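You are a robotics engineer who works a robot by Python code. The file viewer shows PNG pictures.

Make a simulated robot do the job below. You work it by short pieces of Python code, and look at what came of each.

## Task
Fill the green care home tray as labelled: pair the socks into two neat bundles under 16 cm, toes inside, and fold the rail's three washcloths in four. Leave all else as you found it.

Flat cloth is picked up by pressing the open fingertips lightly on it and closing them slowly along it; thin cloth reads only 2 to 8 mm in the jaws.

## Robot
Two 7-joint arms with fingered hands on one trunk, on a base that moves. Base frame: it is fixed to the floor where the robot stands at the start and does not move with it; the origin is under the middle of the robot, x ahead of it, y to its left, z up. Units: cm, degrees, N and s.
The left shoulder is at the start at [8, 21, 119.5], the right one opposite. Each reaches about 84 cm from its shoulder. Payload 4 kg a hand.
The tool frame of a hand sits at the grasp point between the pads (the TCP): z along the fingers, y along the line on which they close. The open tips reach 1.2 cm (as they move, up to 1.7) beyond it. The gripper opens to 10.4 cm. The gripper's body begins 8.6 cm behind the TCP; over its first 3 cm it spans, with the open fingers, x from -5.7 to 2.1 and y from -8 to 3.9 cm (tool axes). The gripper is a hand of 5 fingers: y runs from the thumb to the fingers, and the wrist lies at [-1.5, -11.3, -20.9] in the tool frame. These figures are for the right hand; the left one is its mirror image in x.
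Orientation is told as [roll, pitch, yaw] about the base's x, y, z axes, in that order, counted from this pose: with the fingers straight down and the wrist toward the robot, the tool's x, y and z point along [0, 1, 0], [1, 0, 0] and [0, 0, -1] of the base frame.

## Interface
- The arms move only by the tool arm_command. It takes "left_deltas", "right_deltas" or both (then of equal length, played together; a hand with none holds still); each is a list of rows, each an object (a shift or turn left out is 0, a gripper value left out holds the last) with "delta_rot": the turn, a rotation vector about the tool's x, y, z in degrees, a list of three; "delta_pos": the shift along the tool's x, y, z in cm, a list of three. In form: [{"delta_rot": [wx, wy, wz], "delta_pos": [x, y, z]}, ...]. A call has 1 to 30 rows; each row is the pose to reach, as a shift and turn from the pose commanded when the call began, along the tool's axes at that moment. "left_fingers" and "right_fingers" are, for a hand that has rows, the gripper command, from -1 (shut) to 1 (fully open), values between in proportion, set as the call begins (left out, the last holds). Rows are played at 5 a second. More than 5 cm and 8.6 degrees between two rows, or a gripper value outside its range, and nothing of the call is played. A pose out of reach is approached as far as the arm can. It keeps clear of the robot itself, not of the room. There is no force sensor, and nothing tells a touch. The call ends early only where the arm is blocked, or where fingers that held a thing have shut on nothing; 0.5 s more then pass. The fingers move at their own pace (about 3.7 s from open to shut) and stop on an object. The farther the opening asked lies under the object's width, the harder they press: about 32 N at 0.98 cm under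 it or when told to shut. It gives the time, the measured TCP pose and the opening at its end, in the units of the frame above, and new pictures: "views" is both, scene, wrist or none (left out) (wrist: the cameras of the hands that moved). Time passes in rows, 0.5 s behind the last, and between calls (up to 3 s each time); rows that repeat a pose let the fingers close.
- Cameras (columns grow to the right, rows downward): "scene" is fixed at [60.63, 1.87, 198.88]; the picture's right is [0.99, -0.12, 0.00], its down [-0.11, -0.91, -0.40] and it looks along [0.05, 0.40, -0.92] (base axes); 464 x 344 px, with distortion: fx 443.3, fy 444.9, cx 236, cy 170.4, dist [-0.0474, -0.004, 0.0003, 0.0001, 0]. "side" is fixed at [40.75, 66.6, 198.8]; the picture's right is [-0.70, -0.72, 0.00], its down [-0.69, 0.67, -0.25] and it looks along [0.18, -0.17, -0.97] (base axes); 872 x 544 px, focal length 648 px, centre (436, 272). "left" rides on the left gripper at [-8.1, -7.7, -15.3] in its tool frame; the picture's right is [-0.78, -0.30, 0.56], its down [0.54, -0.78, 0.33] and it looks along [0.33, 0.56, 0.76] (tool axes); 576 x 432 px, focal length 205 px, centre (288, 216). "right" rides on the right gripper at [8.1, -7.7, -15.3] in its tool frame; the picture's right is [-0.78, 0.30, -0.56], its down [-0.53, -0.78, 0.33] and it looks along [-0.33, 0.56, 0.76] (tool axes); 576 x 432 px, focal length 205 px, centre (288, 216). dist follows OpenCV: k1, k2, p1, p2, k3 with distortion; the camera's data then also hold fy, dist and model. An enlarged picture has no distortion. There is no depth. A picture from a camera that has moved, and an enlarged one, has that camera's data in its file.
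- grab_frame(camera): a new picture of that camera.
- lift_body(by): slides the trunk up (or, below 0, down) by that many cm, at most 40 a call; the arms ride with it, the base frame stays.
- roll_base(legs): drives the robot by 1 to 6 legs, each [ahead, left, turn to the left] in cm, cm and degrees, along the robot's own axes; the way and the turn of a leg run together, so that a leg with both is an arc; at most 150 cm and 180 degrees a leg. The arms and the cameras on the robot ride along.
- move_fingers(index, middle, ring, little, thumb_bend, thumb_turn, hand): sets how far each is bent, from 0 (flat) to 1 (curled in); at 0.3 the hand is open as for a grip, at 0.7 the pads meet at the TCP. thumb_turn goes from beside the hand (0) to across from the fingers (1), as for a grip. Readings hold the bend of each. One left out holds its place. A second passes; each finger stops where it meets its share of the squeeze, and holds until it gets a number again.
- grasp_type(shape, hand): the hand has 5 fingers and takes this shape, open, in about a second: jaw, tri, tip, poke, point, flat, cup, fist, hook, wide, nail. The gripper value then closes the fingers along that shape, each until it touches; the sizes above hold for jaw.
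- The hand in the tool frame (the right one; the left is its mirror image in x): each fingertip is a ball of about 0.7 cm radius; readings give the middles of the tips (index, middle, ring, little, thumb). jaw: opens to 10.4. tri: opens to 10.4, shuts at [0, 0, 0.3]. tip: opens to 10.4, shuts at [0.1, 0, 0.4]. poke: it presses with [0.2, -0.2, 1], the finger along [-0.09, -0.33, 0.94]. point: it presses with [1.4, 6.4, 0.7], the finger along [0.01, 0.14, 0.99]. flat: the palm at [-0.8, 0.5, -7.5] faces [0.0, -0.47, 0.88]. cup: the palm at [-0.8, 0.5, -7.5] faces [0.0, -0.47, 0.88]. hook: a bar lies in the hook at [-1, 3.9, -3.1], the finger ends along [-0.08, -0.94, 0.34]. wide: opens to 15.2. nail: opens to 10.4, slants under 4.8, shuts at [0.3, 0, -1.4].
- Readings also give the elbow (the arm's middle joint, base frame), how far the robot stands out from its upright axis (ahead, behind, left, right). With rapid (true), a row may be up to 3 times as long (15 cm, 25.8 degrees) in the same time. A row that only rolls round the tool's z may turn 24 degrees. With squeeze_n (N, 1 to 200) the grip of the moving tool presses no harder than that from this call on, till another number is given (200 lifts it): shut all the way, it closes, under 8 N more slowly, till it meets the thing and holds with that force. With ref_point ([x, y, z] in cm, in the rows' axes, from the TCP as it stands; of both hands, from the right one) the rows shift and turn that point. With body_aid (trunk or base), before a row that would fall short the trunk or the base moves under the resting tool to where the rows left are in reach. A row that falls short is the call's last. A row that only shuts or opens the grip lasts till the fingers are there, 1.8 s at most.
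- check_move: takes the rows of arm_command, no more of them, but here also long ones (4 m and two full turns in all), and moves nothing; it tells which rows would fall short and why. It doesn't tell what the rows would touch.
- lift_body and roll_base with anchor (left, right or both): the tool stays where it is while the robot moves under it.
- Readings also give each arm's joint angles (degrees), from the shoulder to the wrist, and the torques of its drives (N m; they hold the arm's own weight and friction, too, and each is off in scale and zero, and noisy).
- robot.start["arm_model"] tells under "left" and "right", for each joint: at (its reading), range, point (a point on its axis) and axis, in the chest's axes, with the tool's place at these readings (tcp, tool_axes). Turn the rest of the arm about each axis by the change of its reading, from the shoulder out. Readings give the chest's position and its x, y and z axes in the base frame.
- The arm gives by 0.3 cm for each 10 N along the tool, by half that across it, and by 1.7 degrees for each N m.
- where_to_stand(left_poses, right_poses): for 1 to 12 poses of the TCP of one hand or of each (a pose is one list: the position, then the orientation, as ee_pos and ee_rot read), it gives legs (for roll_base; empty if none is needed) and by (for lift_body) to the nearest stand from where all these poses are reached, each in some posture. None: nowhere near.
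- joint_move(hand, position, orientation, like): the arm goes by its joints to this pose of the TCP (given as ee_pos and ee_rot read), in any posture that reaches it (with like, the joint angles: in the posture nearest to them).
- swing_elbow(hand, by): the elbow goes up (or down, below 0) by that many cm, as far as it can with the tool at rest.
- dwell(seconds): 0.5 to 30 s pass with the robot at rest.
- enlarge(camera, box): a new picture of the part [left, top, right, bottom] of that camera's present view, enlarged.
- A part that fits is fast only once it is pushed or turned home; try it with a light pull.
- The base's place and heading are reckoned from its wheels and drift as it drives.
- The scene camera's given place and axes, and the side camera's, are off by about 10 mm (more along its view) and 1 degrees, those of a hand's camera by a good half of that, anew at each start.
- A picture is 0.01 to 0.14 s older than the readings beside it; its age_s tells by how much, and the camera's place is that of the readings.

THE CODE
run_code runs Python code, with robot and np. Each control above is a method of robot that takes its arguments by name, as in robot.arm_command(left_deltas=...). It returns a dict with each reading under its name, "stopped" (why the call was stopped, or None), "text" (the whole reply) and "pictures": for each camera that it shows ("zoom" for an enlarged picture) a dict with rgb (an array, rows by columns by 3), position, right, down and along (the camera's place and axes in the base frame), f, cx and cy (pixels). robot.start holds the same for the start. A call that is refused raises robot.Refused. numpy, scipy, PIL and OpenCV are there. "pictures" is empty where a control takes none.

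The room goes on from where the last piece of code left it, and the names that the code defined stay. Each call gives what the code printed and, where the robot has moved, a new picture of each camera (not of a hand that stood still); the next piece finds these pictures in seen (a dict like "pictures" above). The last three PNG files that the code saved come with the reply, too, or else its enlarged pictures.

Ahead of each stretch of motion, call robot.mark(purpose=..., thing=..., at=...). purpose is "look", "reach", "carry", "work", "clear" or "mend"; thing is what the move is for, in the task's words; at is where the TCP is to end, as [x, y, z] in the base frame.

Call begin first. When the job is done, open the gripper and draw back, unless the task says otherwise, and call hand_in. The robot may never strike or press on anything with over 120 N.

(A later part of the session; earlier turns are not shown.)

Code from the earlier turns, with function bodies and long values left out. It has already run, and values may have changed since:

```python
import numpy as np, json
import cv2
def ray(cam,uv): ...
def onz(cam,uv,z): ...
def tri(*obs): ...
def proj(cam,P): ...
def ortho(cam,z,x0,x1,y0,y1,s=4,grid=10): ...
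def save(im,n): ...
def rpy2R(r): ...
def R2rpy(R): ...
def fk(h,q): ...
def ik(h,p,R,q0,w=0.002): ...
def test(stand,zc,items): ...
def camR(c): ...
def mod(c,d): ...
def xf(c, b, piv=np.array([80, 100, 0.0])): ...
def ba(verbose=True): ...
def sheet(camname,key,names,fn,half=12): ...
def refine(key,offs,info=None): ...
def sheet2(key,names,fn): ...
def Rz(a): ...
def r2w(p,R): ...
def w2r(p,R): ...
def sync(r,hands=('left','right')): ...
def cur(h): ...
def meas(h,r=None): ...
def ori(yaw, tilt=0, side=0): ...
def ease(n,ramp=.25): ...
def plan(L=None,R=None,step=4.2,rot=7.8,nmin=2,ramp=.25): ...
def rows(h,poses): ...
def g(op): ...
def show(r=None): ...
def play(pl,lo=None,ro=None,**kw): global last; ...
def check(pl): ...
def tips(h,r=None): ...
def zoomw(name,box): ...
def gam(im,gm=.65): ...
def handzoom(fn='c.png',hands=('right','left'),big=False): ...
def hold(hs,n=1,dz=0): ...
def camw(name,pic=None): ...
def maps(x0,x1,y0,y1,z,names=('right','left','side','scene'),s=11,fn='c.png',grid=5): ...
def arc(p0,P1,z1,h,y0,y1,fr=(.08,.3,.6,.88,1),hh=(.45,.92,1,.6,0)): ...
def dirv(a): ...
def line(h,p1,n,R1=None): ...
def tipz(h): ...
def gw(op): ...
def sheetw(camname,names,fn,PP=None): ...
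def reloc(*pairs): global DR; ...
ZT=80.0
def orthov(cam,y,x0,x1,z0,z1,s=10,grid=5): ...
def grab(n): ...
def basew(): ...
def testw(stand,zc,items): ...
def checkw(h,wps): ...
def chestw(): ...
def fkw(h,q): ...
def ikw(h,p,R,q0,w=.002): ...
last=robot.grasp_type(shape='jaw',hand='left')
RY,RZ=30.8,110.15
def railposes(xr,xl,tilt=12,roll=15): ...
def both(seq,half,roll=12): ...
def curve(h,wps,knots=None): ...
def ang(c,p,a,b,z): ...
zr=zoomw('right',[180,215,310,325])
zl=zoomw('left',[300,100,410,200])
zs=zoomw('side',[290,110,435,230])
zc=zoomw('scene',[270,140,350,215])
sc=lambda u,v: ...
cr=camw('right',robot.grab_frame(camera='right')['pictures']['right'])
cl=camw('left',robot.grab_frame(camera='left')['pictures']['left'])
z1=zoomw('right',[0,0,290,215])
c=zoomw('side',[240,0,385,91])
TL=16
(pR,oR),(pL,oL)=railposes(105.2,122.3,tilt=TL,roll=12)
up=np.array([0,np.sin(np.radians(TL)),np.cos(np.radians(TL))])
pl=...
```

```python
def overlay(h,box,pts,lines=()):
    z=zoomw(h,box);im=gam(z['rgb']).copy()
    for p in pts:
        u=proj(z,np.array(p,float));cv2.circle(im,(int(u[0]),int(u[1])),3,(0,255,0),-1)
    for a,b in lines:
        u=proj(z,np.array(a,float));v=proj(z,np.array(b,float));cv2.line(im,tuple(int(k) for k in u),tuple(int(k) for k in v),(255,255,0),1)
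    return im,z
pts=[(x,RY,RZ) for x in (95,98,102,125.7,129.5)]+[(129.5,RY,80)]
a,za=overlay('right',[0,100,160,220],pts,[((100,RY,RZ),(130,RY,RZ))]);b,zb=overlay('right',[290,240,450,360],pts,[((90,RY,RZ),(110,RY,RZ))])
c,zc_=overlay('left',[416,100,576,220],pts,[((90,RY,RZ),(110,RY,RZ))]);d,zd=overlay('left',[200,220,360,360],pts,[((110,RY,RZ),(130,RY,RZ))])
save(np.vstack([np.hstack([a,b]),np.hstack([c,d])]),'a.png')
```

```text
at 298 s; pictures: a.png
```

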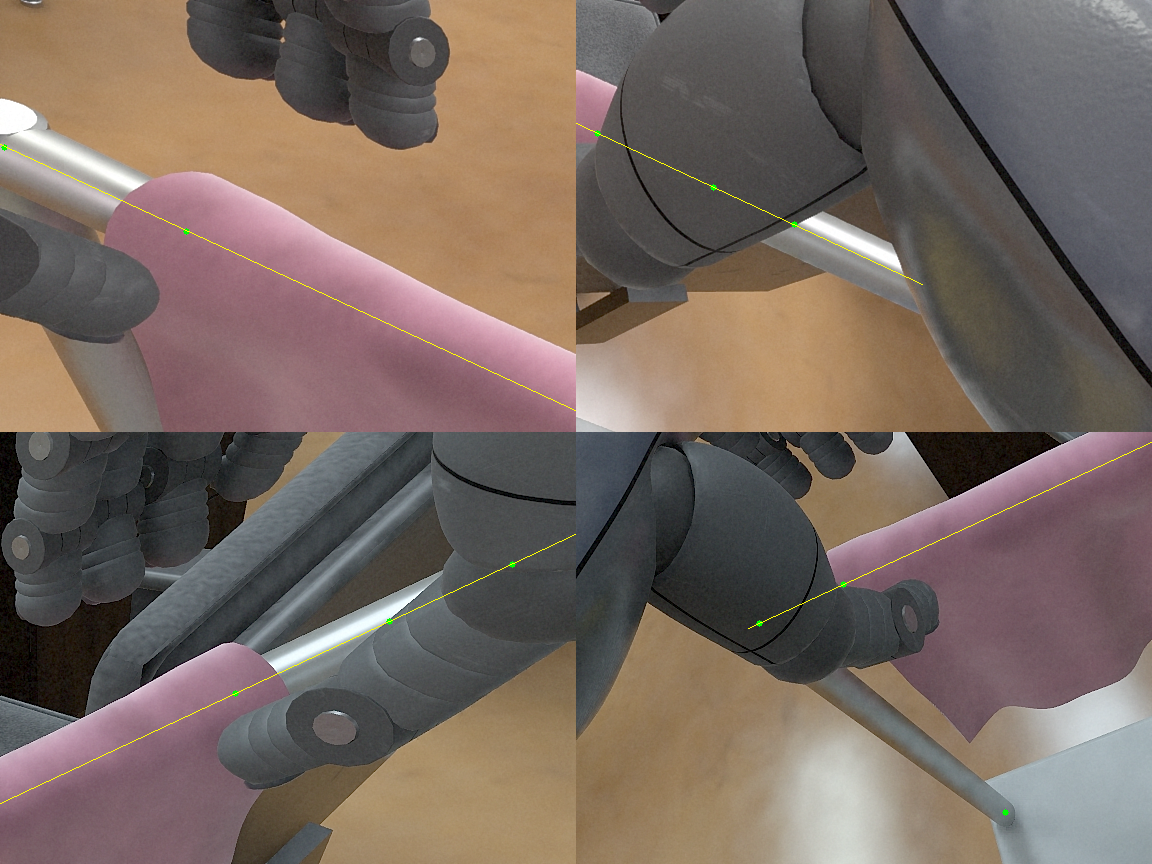

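```python
(pR,oR),(pL,oL)=railposes(104.9,122.6,tilt=TL,roll=12)
pL=pL-[0.05,0.15,0.05]
robot.mark(purpose='reach',thing='pink washcloth',at=list(np.round(pR-[1.4,2.7,0],1)))
play({'right':line('right',pR-.3*up,4),'left':line('left',pL-.3*up,4)})
play(hold(['left','right'],2),lo=0,ro=0,squeeze_n=12)
print(last['left_opening'],last['right_opening'])
robot.mark(purpose='carry',thing='pink washcloth',at=list(np.round(pR+[-1.4,-2.7,2],1)))
play({'right':line('right',pR+1.9*up,14),'left':line('left',pL+1.9*up,14)});show()
handzoom(big=True)
```

```text
0.95 1.23
left p [122.65  31.38 112.19] err [0.07 0.17 0.12] rpy [-12.2 -16.2 -90. ] open 0.15 q [ 10.  68.   0.  43.  21. -60. -10.] elb [122.  72. 116.]
right p [104.89  31.3  112.22] err [ 0.02 -0.07  0.1 ] rpy [ 11.9 -16.2 -90. ] open 0.33 q [-26.  78.  15.  22. -24. -46.  26.] elb [ 88.  73. 122.]
t 305.0 stopped None chest [96.26, 106.51, 129.74]
at 305 s; pictures: scene, right, left, side, c.png
```

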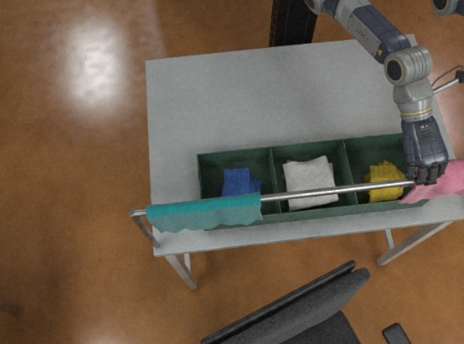

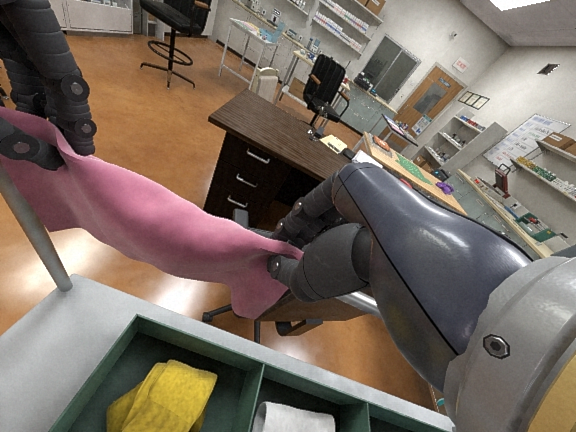

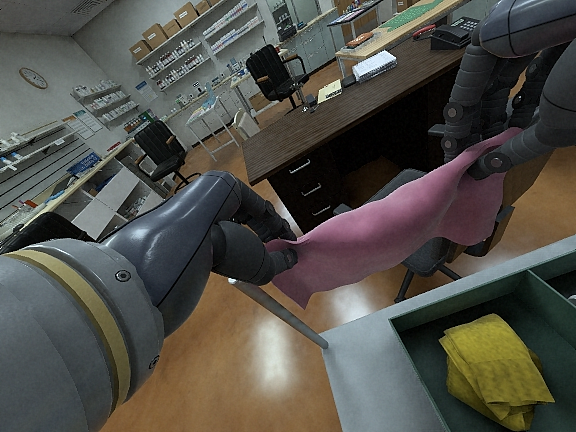

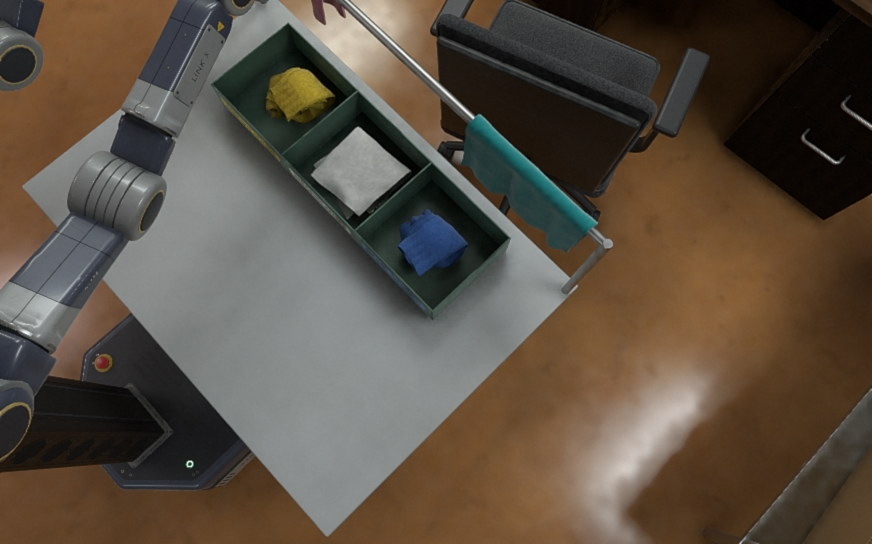

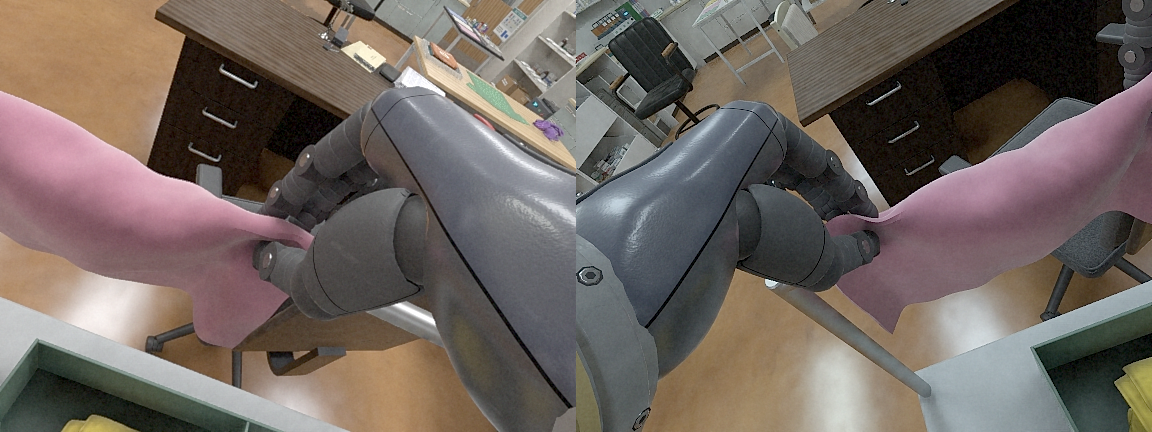

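```python
HF=9.05
pl=plan(**both([(113.75,33.0,118,16),(112.5,38,123,16),(105,49,117.5,16),(97,56.5,105,16),(95,57.5,ZT+17,16)],HF),step=3.2)
check(pl)
robot.mark(purpose='carry',thing='pink washcloth',at=[84.6,54.8,ZT+17])
play(pl);show()
cs=zoomw('scene',[230,40,420,180]);save(gam(cs['rgb']),'a.png')
```

```text
24 rows: every row is in reach
left fingertips at the last pose, as now bent (base frame): [[101.4, 53.9, 96.9], [103.1, 53.8, 96.7], [104.7, 54.0, 96.7], [106.4, 54.6, 97.4], [102.0, 55.6, 96.5]]
right fingertips at the last pose, as now bent (base frame): [[84.7, 54.1, 97.0], [83.0, 54.0, 96.6], [81.3, 54.0, 96.8], [79.6, 54.3, 97.5], [84.1, 55.9, 96.5]]
left p [104.1   57.65  97.13] err [0.05 0.15 0.13] rpy [-12.1 -16.2 -90. ] open 0.02 q [ -4.   8. -14. 106.  -5. -59.  22.] elb [117.  96. 100.]
right p [85.98 57.5  97.08] err [0.03 0.   0.08] rpy [ 12.  -15.9 -90.1] open 0.33 q [-36.   7.  30. 107.   3. -60.   6.] elb [ 77.  98. 100.]
t 312.1 stopped None chest [96.15, 106.75, 129.72]
at 312 s; pictures: scene, right, left, side, a.png
```

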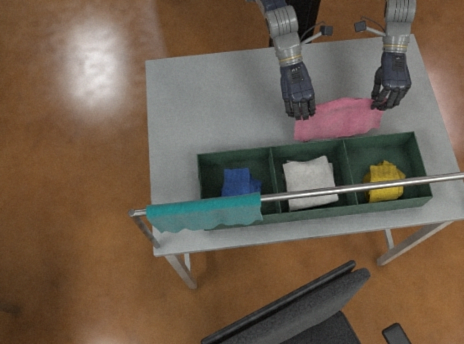

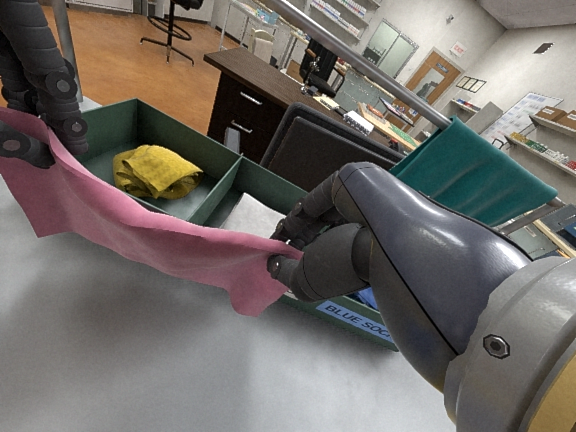

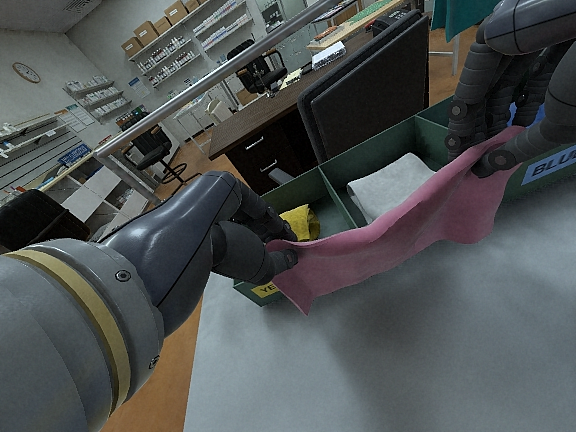

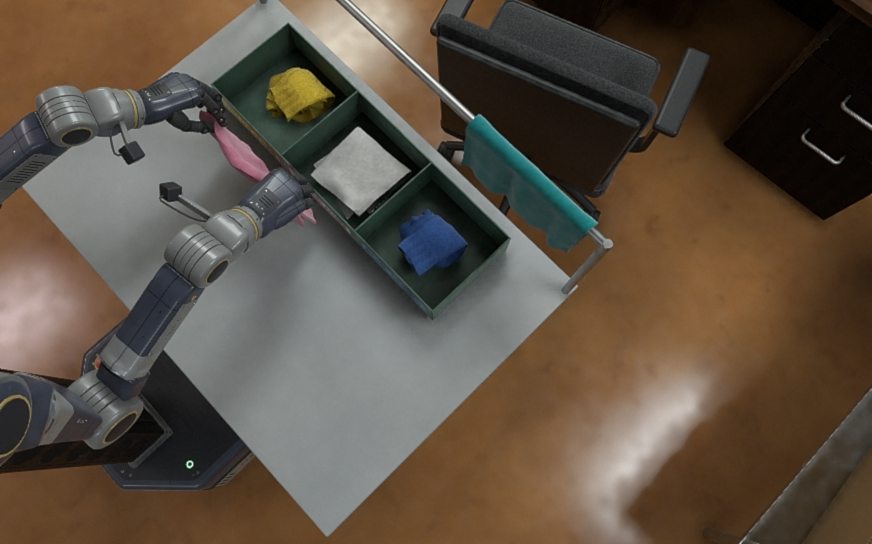

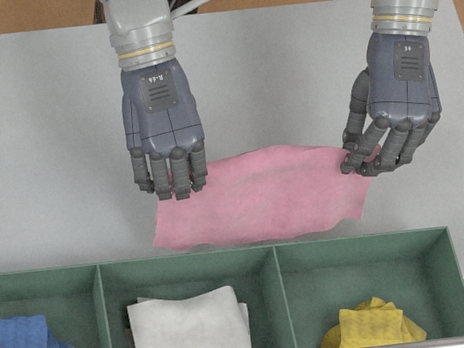

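```python
x=95
pl=plan(**both([(x,58.2,ZT+14.8,16),(x,60.7,ZT+12,17),(x,66,ZT+7.3,21),(x,71.5,ZT+3.8,24),(x,74,ZT+3.0,25)],9.3),step=2.2)
check(pl)
robot.mark(purpose='work',thing='pink washcloth',at=[84.3,71.3,ZT+3])
play(pl);show()
maps(78,112,58,82,ZT+.6,names=('side','scene'),s=16)
```

```text
14 rows: every row is in reach
left fingertips at the last pose, as now bent (base frame): [[101.7, 70.5, 83.0], [103.5, 70.3, 82.7], [105.2, 70.4, 82.8], [106.9, 71.1, 83.3], [102.4, 72.0, 82.3]]
right fingertips at the last pose, as now bent (base frame): [[84.7, 70.6, 83.1], [82.9, 70.5, 82.7], [81.3, 70.5, 82.9], [79.6, 70.8, 83.6], [84.1, 72.3, 82.4]]
left p [104.28  74.12  83.  ] err [-0.02  0.12  0.  ] rpy [-12.2 -25.  -89.9] open 0.0 q [ 10. -36. -21. 100. -34.  -4.  34.] elb [115. 118. 106.]
right p [85.75 73.97 83.08] err [ 0.05 -0.03  0.08] rpy [ 12.2 -24.9 -90. ] open 0.22 q [-10. -35.  -4. 102. -35.  -5.  46.] elb [ 72. 118. 106.]
t 316.0 stopped None chest [96.12, 106.97, 129.75]
at 316 s; pictures: scene, right, left, side, c.png
```

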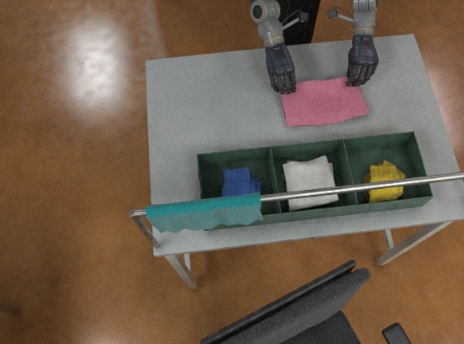

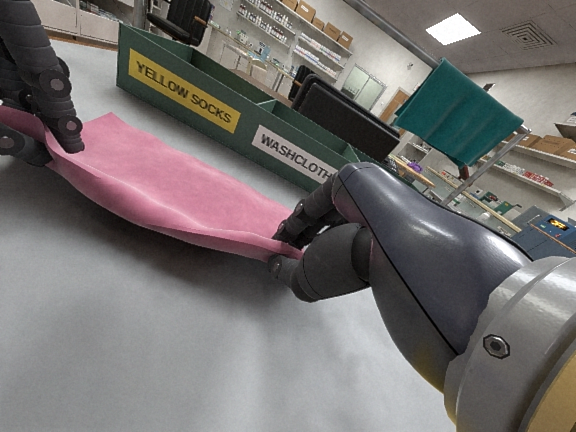

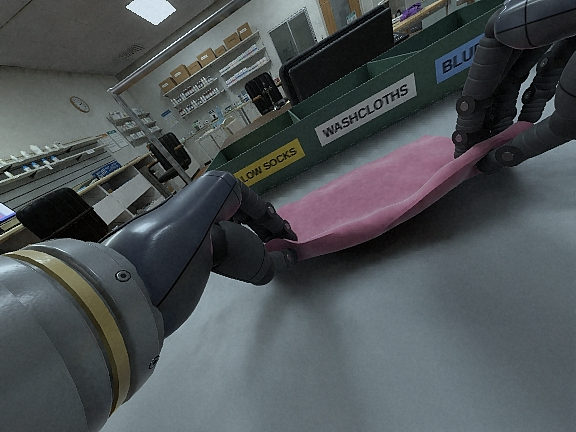

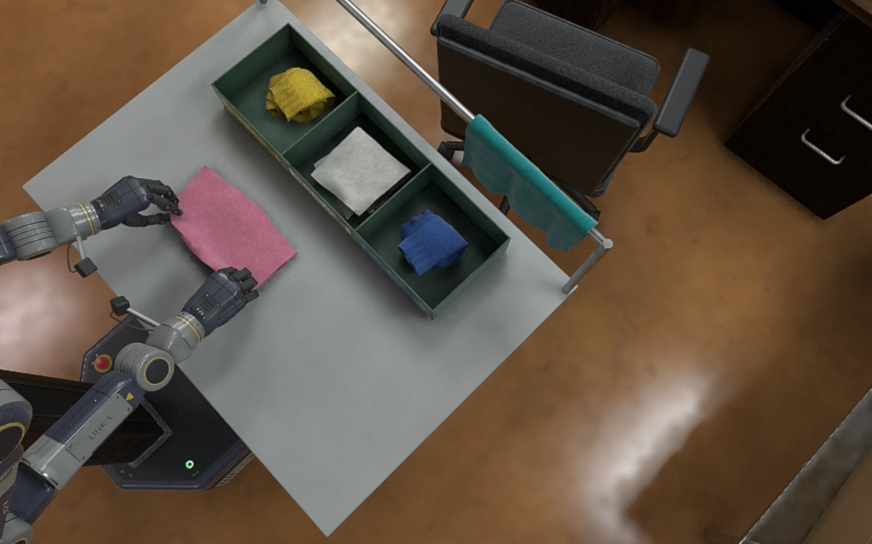

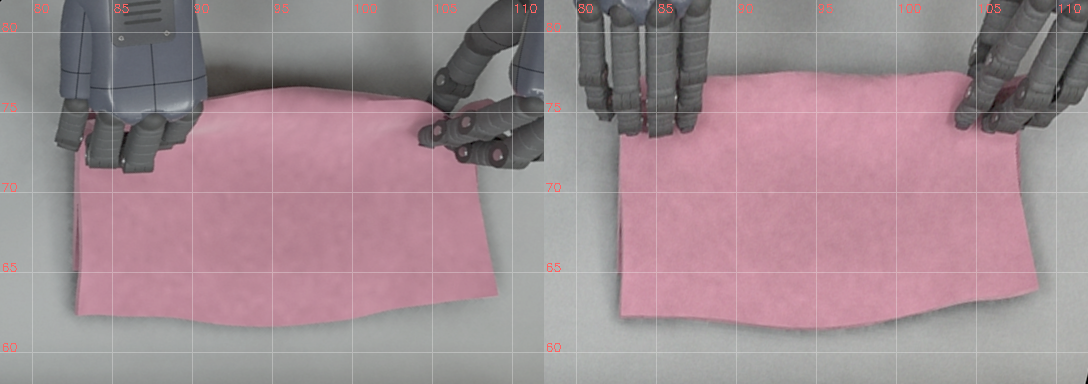

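```python
zs=zoomw('side',[160,150,320,310]);save(gam(zs['rgb']),'a.png')
zr=zoomw('right',[0,80,330,320]);zl=zoomw('left',[240,90,576,300]);save(np.hstack([gam(zr['rgb']),gam(zl['rgb'],.6)]),'b.png')
zc=zoomw('scene',[265,60,385,140]);save(cv2.resize(gam(zc['rgb']),None,fx=2,fy=2),'c.png')
```

```text
at 316 s; pictures: a.png, b.png, c.png
```

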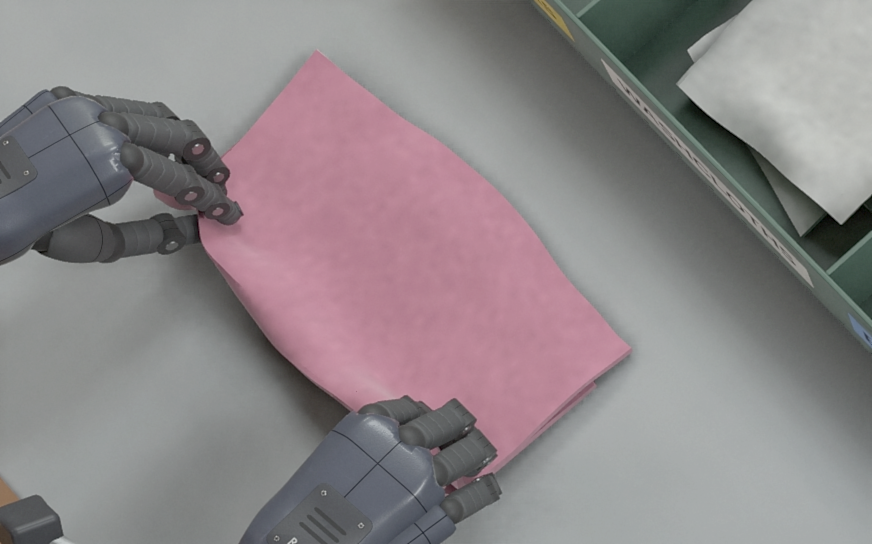

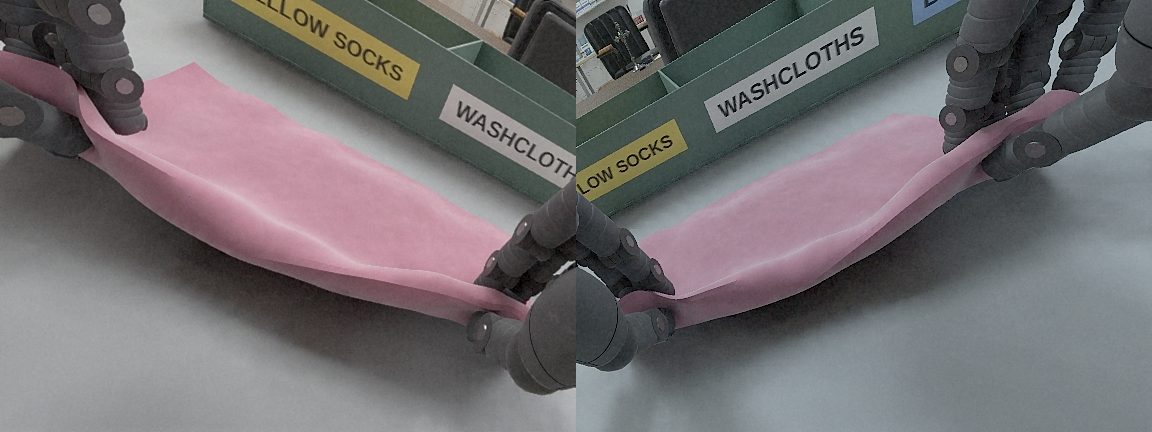

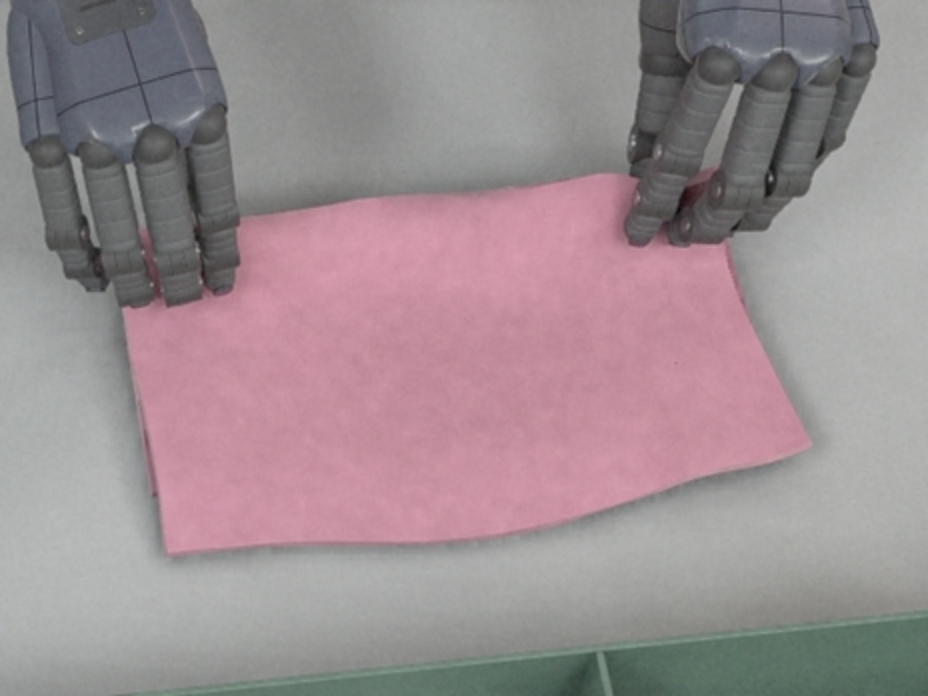

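```python
robot.mark(purpose='clear',thing='pink washcloth',at=[84.3,72,ZT+8])
pRr,RRr=cur('right');pLl,RLl=cur('left')
play({'right':line('right',pRr+[0,.6,.5],6),'left':line('left',pLl+[0,.6,.5],6)},lo=3.5,ro=3.5)
plL=[(pLl+[0.5,0.8,5],RLl),((107,68,ZT+16),ori(-103,14,-6)),((109,58,104),ori(-115,5))]
plR=[(pRr+[-0.3,0.8,5],RRr),((84,72,ZT+10),ori(-48,14,5)),((84.3,70,ZT+6),ori(-1,5))]
pl=plan(L=plL,R=plR,step=3.4)
check(pl)
robot.mark(purpose='reach',thing='pink washcloth',at=[83,67.3,ZT+6])
play(pl,lo=4.3,ro=4.1);show()
maps(78,112,58,82,ZT+.6,s=16)
```

```text
17 rows: every row is in reach
left fingertips at the last pose, as now bent (base frame): [[105.4, 53.1, 103.9], [106.9, 52.4, 103.9], [108.4, 51.7, 104.2], [109.7, 51.0, 105.5], [108.1, 57.3, 103.5]]
right fingertips at the last pose, as now bent (base frame): [[85.0, 67.8, 85.8], [85.0, 66.1, 85.8], [84.9, 64.4, 86.2], [84.9, 62.9, 87.5], [79.9, 67.4, 85.5]]
left p [109.03  58.15 104.06] err [0.03 0.15 0.06] rpy [   0.    -5.2 -114.9] open 4.2 q [-15.  27.  13. 106.  10. -94. -20.] elb [113.  87. 102.]
right p [84.3  70.02 86.03] err [-0.    0.02  0.03] rpy [ 0.2 -5.1 -1.1] open 3.94 q [   7.   11.    2.   86.   42. -102.  -91.] elb [ 75.  95. 100.]
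t 323.8 stopped None chest [96.12, 106.72, 129.72]
at 324 s; pictures: scene, right, left, side, c.png
```

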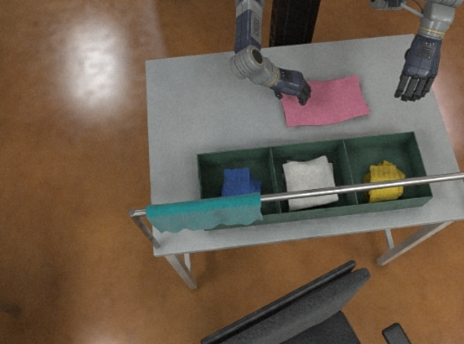

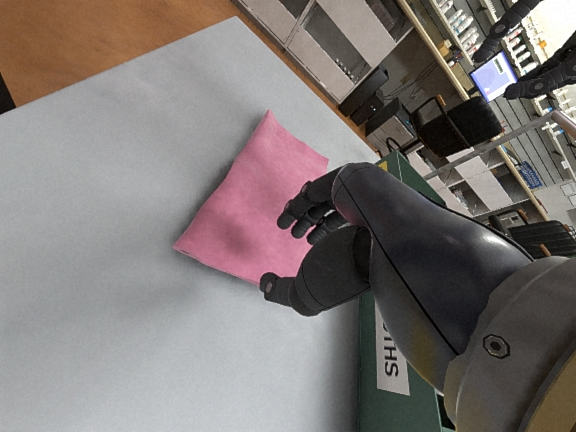

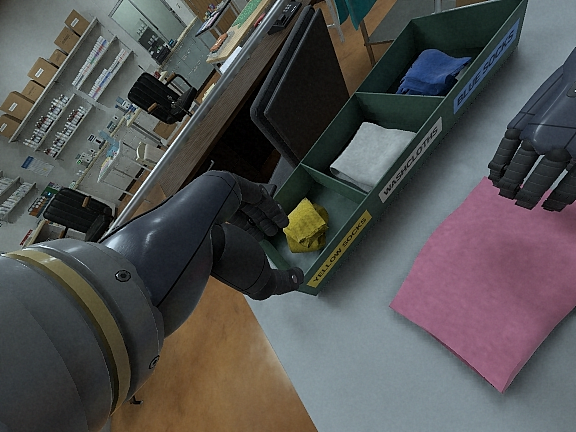

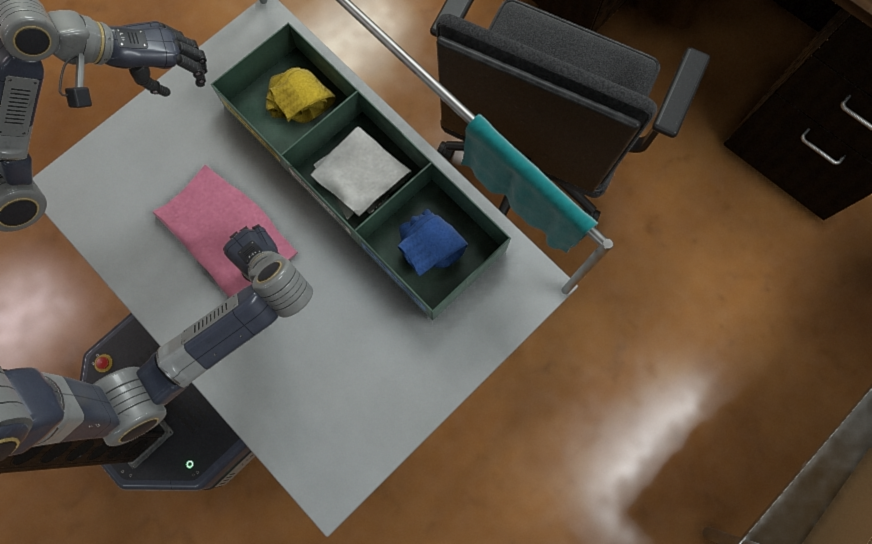

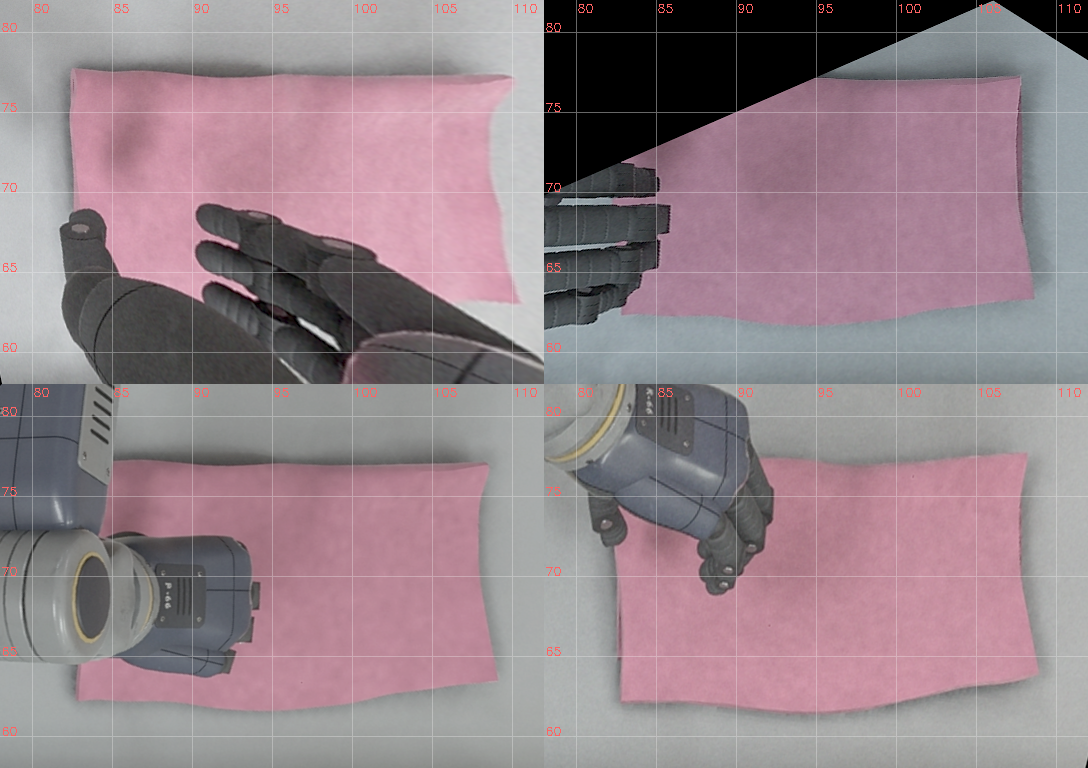

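```python
print(tips('right'))
o=ori(-1,5);g0=np.array([84.35,70.2,ZT+1.1])
robot.mark(purpose='reach',thing='pink washcloth',at=[83,67.5,ZT+1.1])
play(plan(R=[(g0+[0,0,2],o),(g0,o)],step=1.8),ro=4.1)
print(tips('right'))
robot.mark(purpose='work',thing='pink washcloth',at=[85,67.5,ZT+5.5])
play({'right':line('right',g0+[1.8,0,.1],9)},ro=0,squeeze_n=15)
print(last['right_opening'])
play(plan(R=[(g0+[2.2,0,1.5],o),(g0+[3.2,0,4.5],o)],step=1.2));show()
zr=zoomw('right',[150,150,390,330]);zc=zoomw('scene',[265,60,385,140]);save(np.hstack([gam(zr['rgb']),cv2.resize(gam(zc['rgb']),(583,432))]),'a.png')
```

```text
[[87.16 70.55 85.83]
 [87.07 68.89 85.9 ]
 [87.   67.17 86.24]
 [87.14 65.81 87.52]
 [81.6  70.08 85.52]]
[[87.27 70.74 81.28]
 [87.19 69.08 81.36]
 [87.11 67.36 81.69]
 [87.25 66.   82.98]
 [81.72 70.27 80.97]]
0.51
left p [109.03  58.15 104.07] err [0.03 0.15 0.07] rpy [  -0.1   -5.2 -114.9] open 4.2 q [-15.  27.  13. 106.  10. -94. -20.] elb [113.  87. 102.]
right p [87.59 70.15 85.64] err [ 0.04 -0.05  0.04] rpy [ 0.1 -5.  -1.1] open 0.42 q [  3.  10.   0.  87.  42. -97. -87.] elb [ 75.  96. 100.]
t 328.4 stopped None chest [96.14, 106.72, 129.72]
at 329 s; pictures: scene, right, side, a.png
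```

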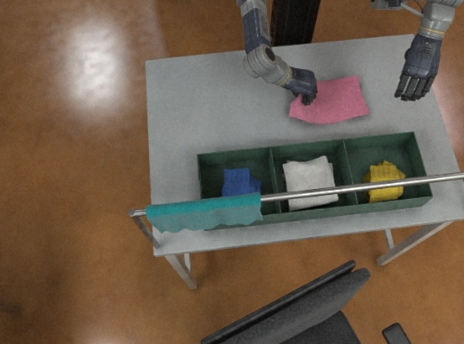

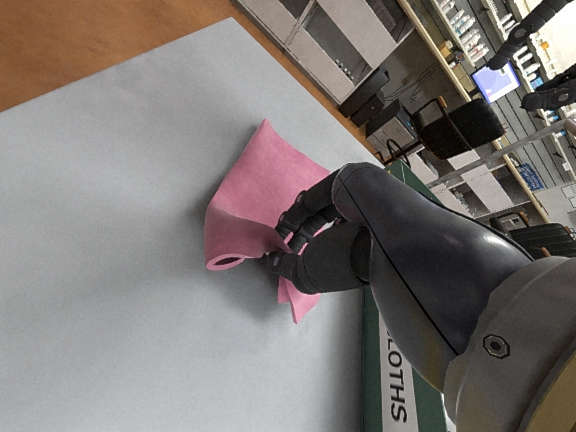

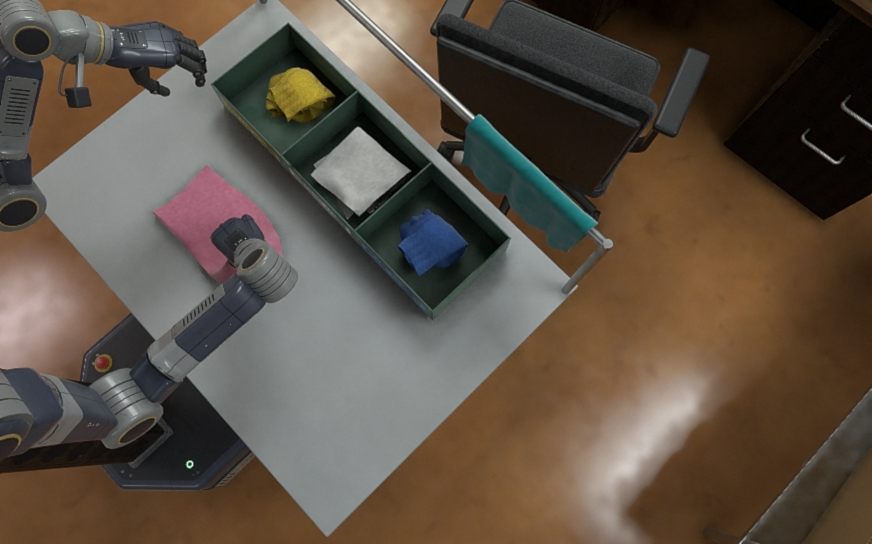

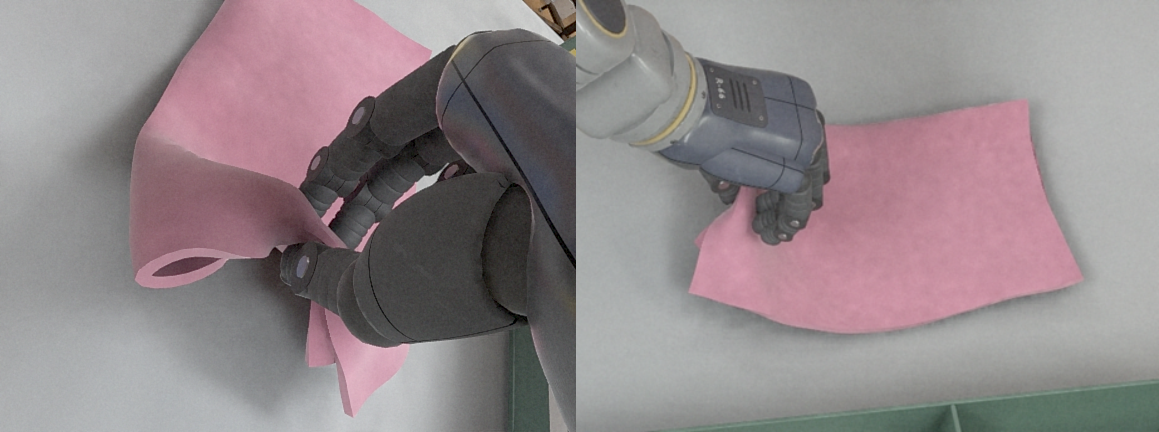

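```python
sc=lambda u,v:((u-576)*464/583,v*344/432)
print('inner',tri((zr,(308,366)),(zc,sc(696,243))))
print('outer',tri((zr,(350,415)),(zc,sc(690,293))))
z2=zoomw('right',[230,220,326,292]);save(gam(z2['rgb']),'a.png')
```

```text
inner (array([84.38, 68.06, 83.2 ]), [0.03, 0.03])
outer (array([83.63, 65.1 , 82.27]), [0.01, 0.01])
at 329 s; pictures: a.png
```

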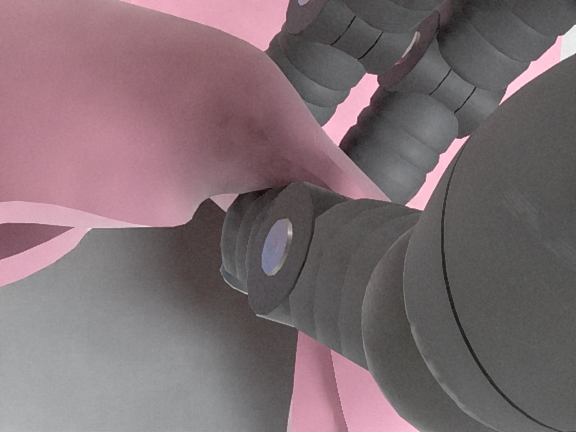

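```python
X=86.0
pl=plan(R=[((90.5,69.3,ZT+12.5),ori(-18,7)),((91,66.5,ZT+21),ori(-50,7)),((89,62.5,ZT+27),ori(-78,4)),((X,59.3,ZT+27.5),ori(-90,1))],step=2.8,rot=7)
check(pl)
robot.mark(purpose='carry',thing='pink washcloth',at=[84.6,56.6,ZT+27.5])
play(pl);show()
zs=zoomw('side',[230,150,360,280]);zc=zoomw('scene',[255,60,365,160]);zl=zoomw('left',[380,60,576,260])
save(gam(zs['rgb']),'a.png');save(np.hstack([gam(zl['rgb']),cv2.resize(gam(zc['rgb']),(583,432))]),'b.png')
```

```text
17 rows: every row is in reach
right fingertips at the last pose, as now bent (base frame): [[84.7, 55.4, 107.1], [82.9, 55.6, 107.1], [81.2, 56.0, 107.5], [79.8, 56.0, 108.7], [84.1, 57.5, 107.2]]
left p [109.04  58.15 104.05] err [0.04 0.15 0.05] rpy [  -0.1   -5.2 -114.9] open 4.2 q [-15.  27.  13. 106.  10. -94. -20.] elb [113.  87. 102.]
right p [ 86.05  59.24 107.54] err [ 0.05 -0.06  0.04] rpy [  0.1  -1.2 -90. ] open 0.4 q [ -11.   33.   -4.  109.   -7. -105.   11.] elb [ 78.  85. 104.]
t 332.3 stopped None chest [96.14, 106.68, 129.72]
at 333 s; pictures: scene, right, side, a.png, b.png
```

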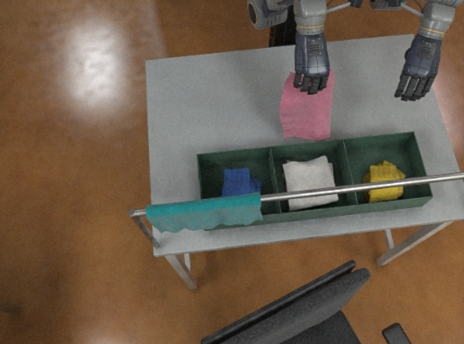

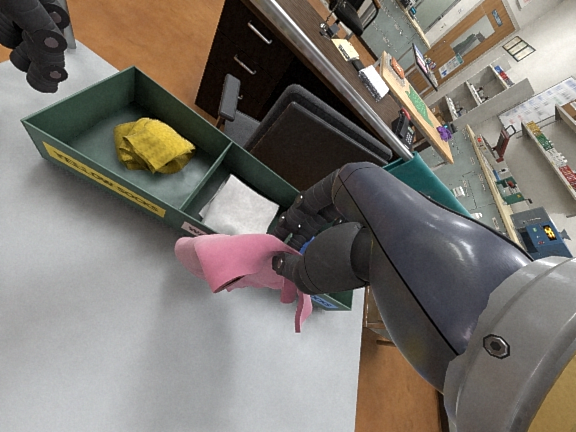

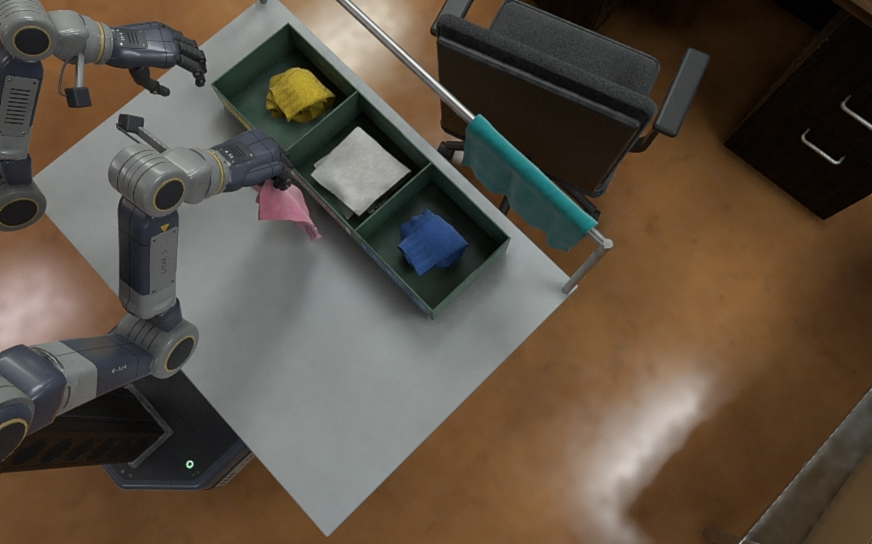

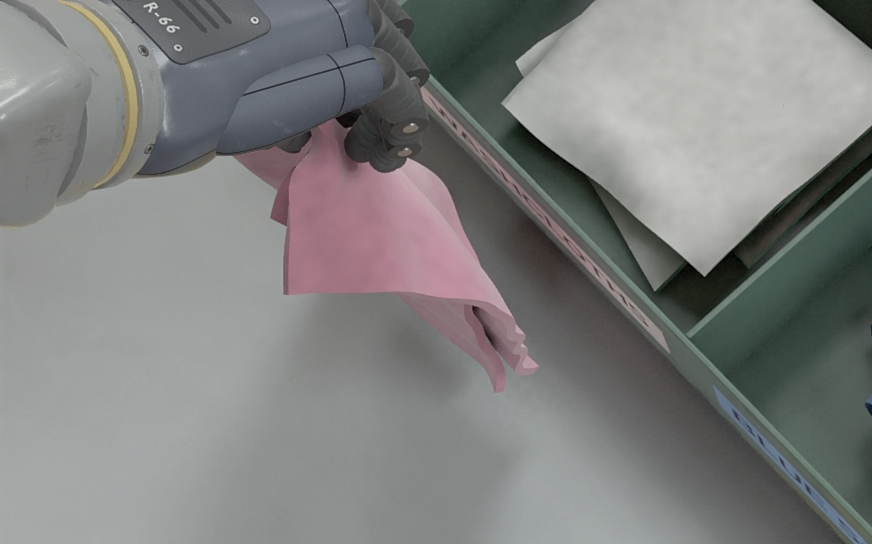

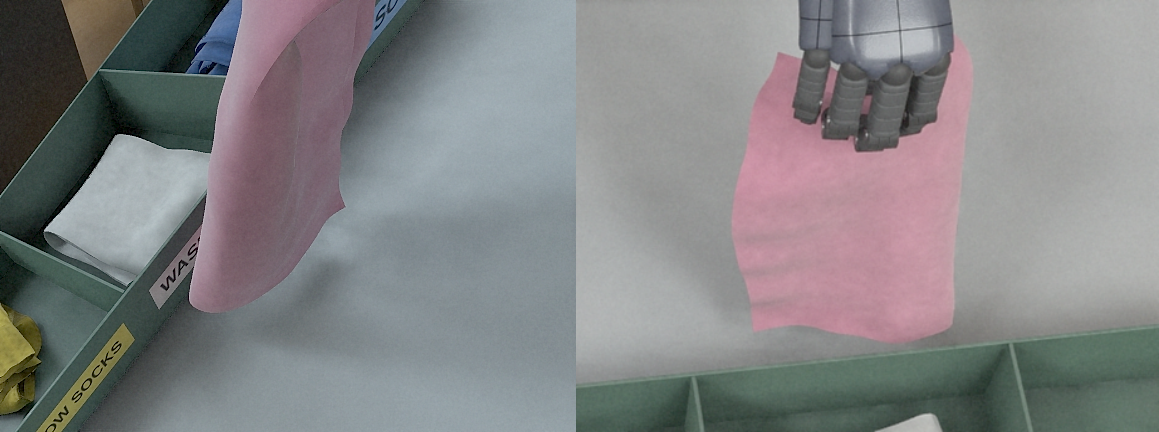

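```python
print('outer',tri((zs,(537,368)),(zc,sc(752,331))))
print('inner',tri((zs,(500,392)),(zl,(345,207))))
print('fold',tri((zl,(195,305)),(zc,sc(953,322))))
```

```text
outer (array([80.86, 57.69, 83.96]), [0.0, 0.0])
inner (array([81.54, 59.51, 82.96]), [0.03, 0.03])
fold (array([93.79, 56.14, 85.29]), [0.06, 0.06])
at 333 s; pictures: none, as the robot has not moved
```

```python
X=85.6
pl=plan(R=[((X,52.5,ZT+26.2),ori(-90,3)),((X,46,ZT+22.5),ori(-90,8)),((X,41,ZT+18.2),ori(-90,13)),((X,38,ZT+16.0),ori(-90,16))],step=2.0)
check(pl)
robot.mark(purpose='carry',thing='pink washcloth',at=[84.2,35.3,ZT+16])
play(pl);show()
zs=zoomw('side',[290,110,435,230]);zr=zoomw('right',[60,200,350,432]);zl=zoomw('left',[290,90,420,210]);zc=zoomw('scene',[270,140,350,215])
save(np.hstack([gam(zr['rgb']),gam(zl['rgb'])]),'b.png')
maps(73,99,31,55,ZT+2.5,names=('side','scene'),s=20)
```

```text
17 rows: every row is in reach
right fingertips at the last pose, as now bent (base frame): [[84.0, 34.1, 96.0], [82.2, 34.2, 95.9], [80.5, 34.7, 96.2], [79.1, 35.0, 97.4], [83.0, 36.0, 95.5]]
left p [109.04  58.15 104.06] err [0.04 0.15 0.06] rpy [  -0.1   -5.2 -114.9] open 4.2 q [-15.  27.  13. 107.  10. -94. -20.] elb [113.  87. 102.]
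right p [85.62 37.93 96.  ] err [ 0.02 -0.07  0.  ] rpy [ -0.1 -15.8 -89.7] open 0.37 q [ -8.  42.  -3.  58.  -9. -48.  14.] elb [ 77.  81. 106.]
t 338.0 stopped None chest [96.14, 106.63, 129.72]
at 339 s; pictures: scene, right, side, b.png, c.png
```

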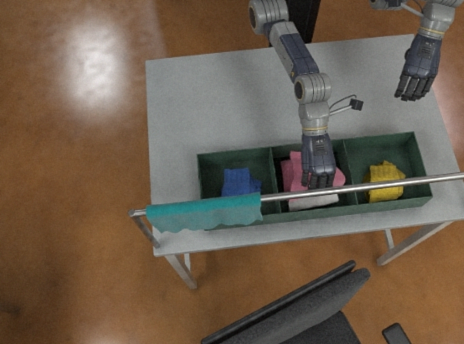

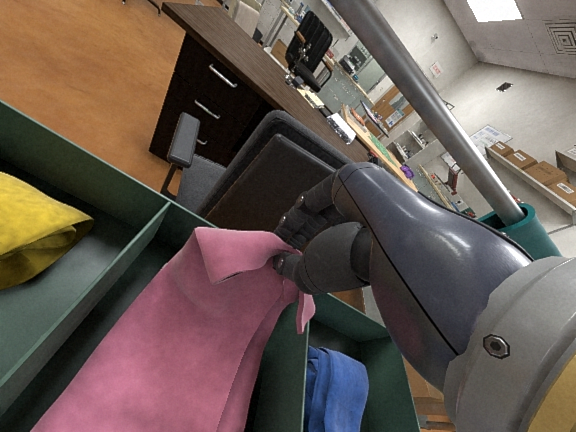

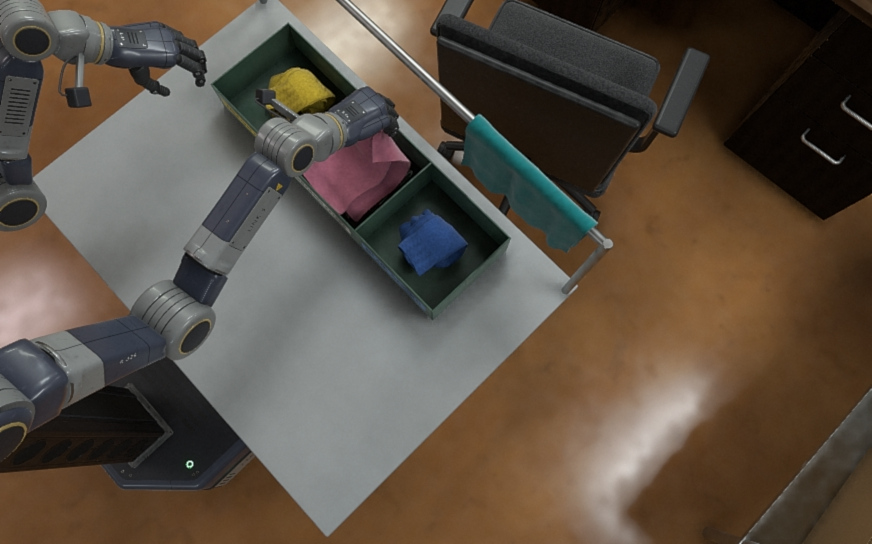

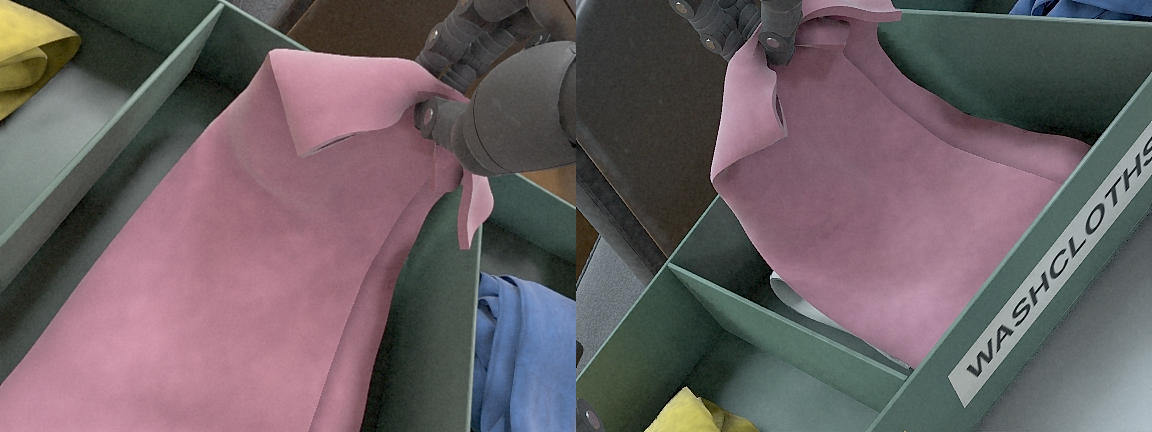

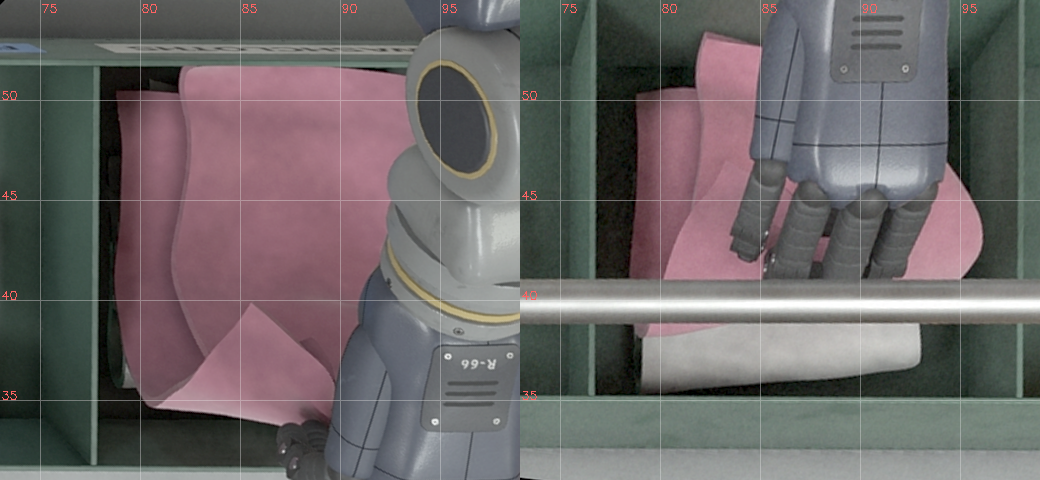

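```python
pl=plan(R=[((X,34.8,ZT+16.3),ori(-90,19))],step=1.0)
check(pl)
play(pl);show()
maps(73,99,31,55,ZT+2.5,names=('side','scene'),s=20)
```

```text
5 rows: every row is in reach
right fingertips at the last pose, as now bent (base frame): [[83.9, 30.9, 96.3], [82.2, 30.9, 96.2], [80.5, 31.5, 96.5], [79.1, 32.0, 97.7], [82.9, 32.7, 95.8]]
left p [109.04  58.15 104.06] err [0.04 0.15 0.06] rpy [  -0.1   -5.2 -114.9] open 4.2 q [-15.  27.  13. 107.  10. -94. -20.] elb [113.  87. 102.]
right p [85.6  34.68 96.34] err [ 0.   -0.12  0.04] rpy [ -0.2 -18.8 -89.9] open 0.4 q [ -7.  46.  -3.  50. -10. -41.  15.] elb [ 77.  79. 108.]
t 340.0 stopped None chest [96.14, 106.62, 129.72]
at 340 s; pictures: scene, right, side, c.png
```

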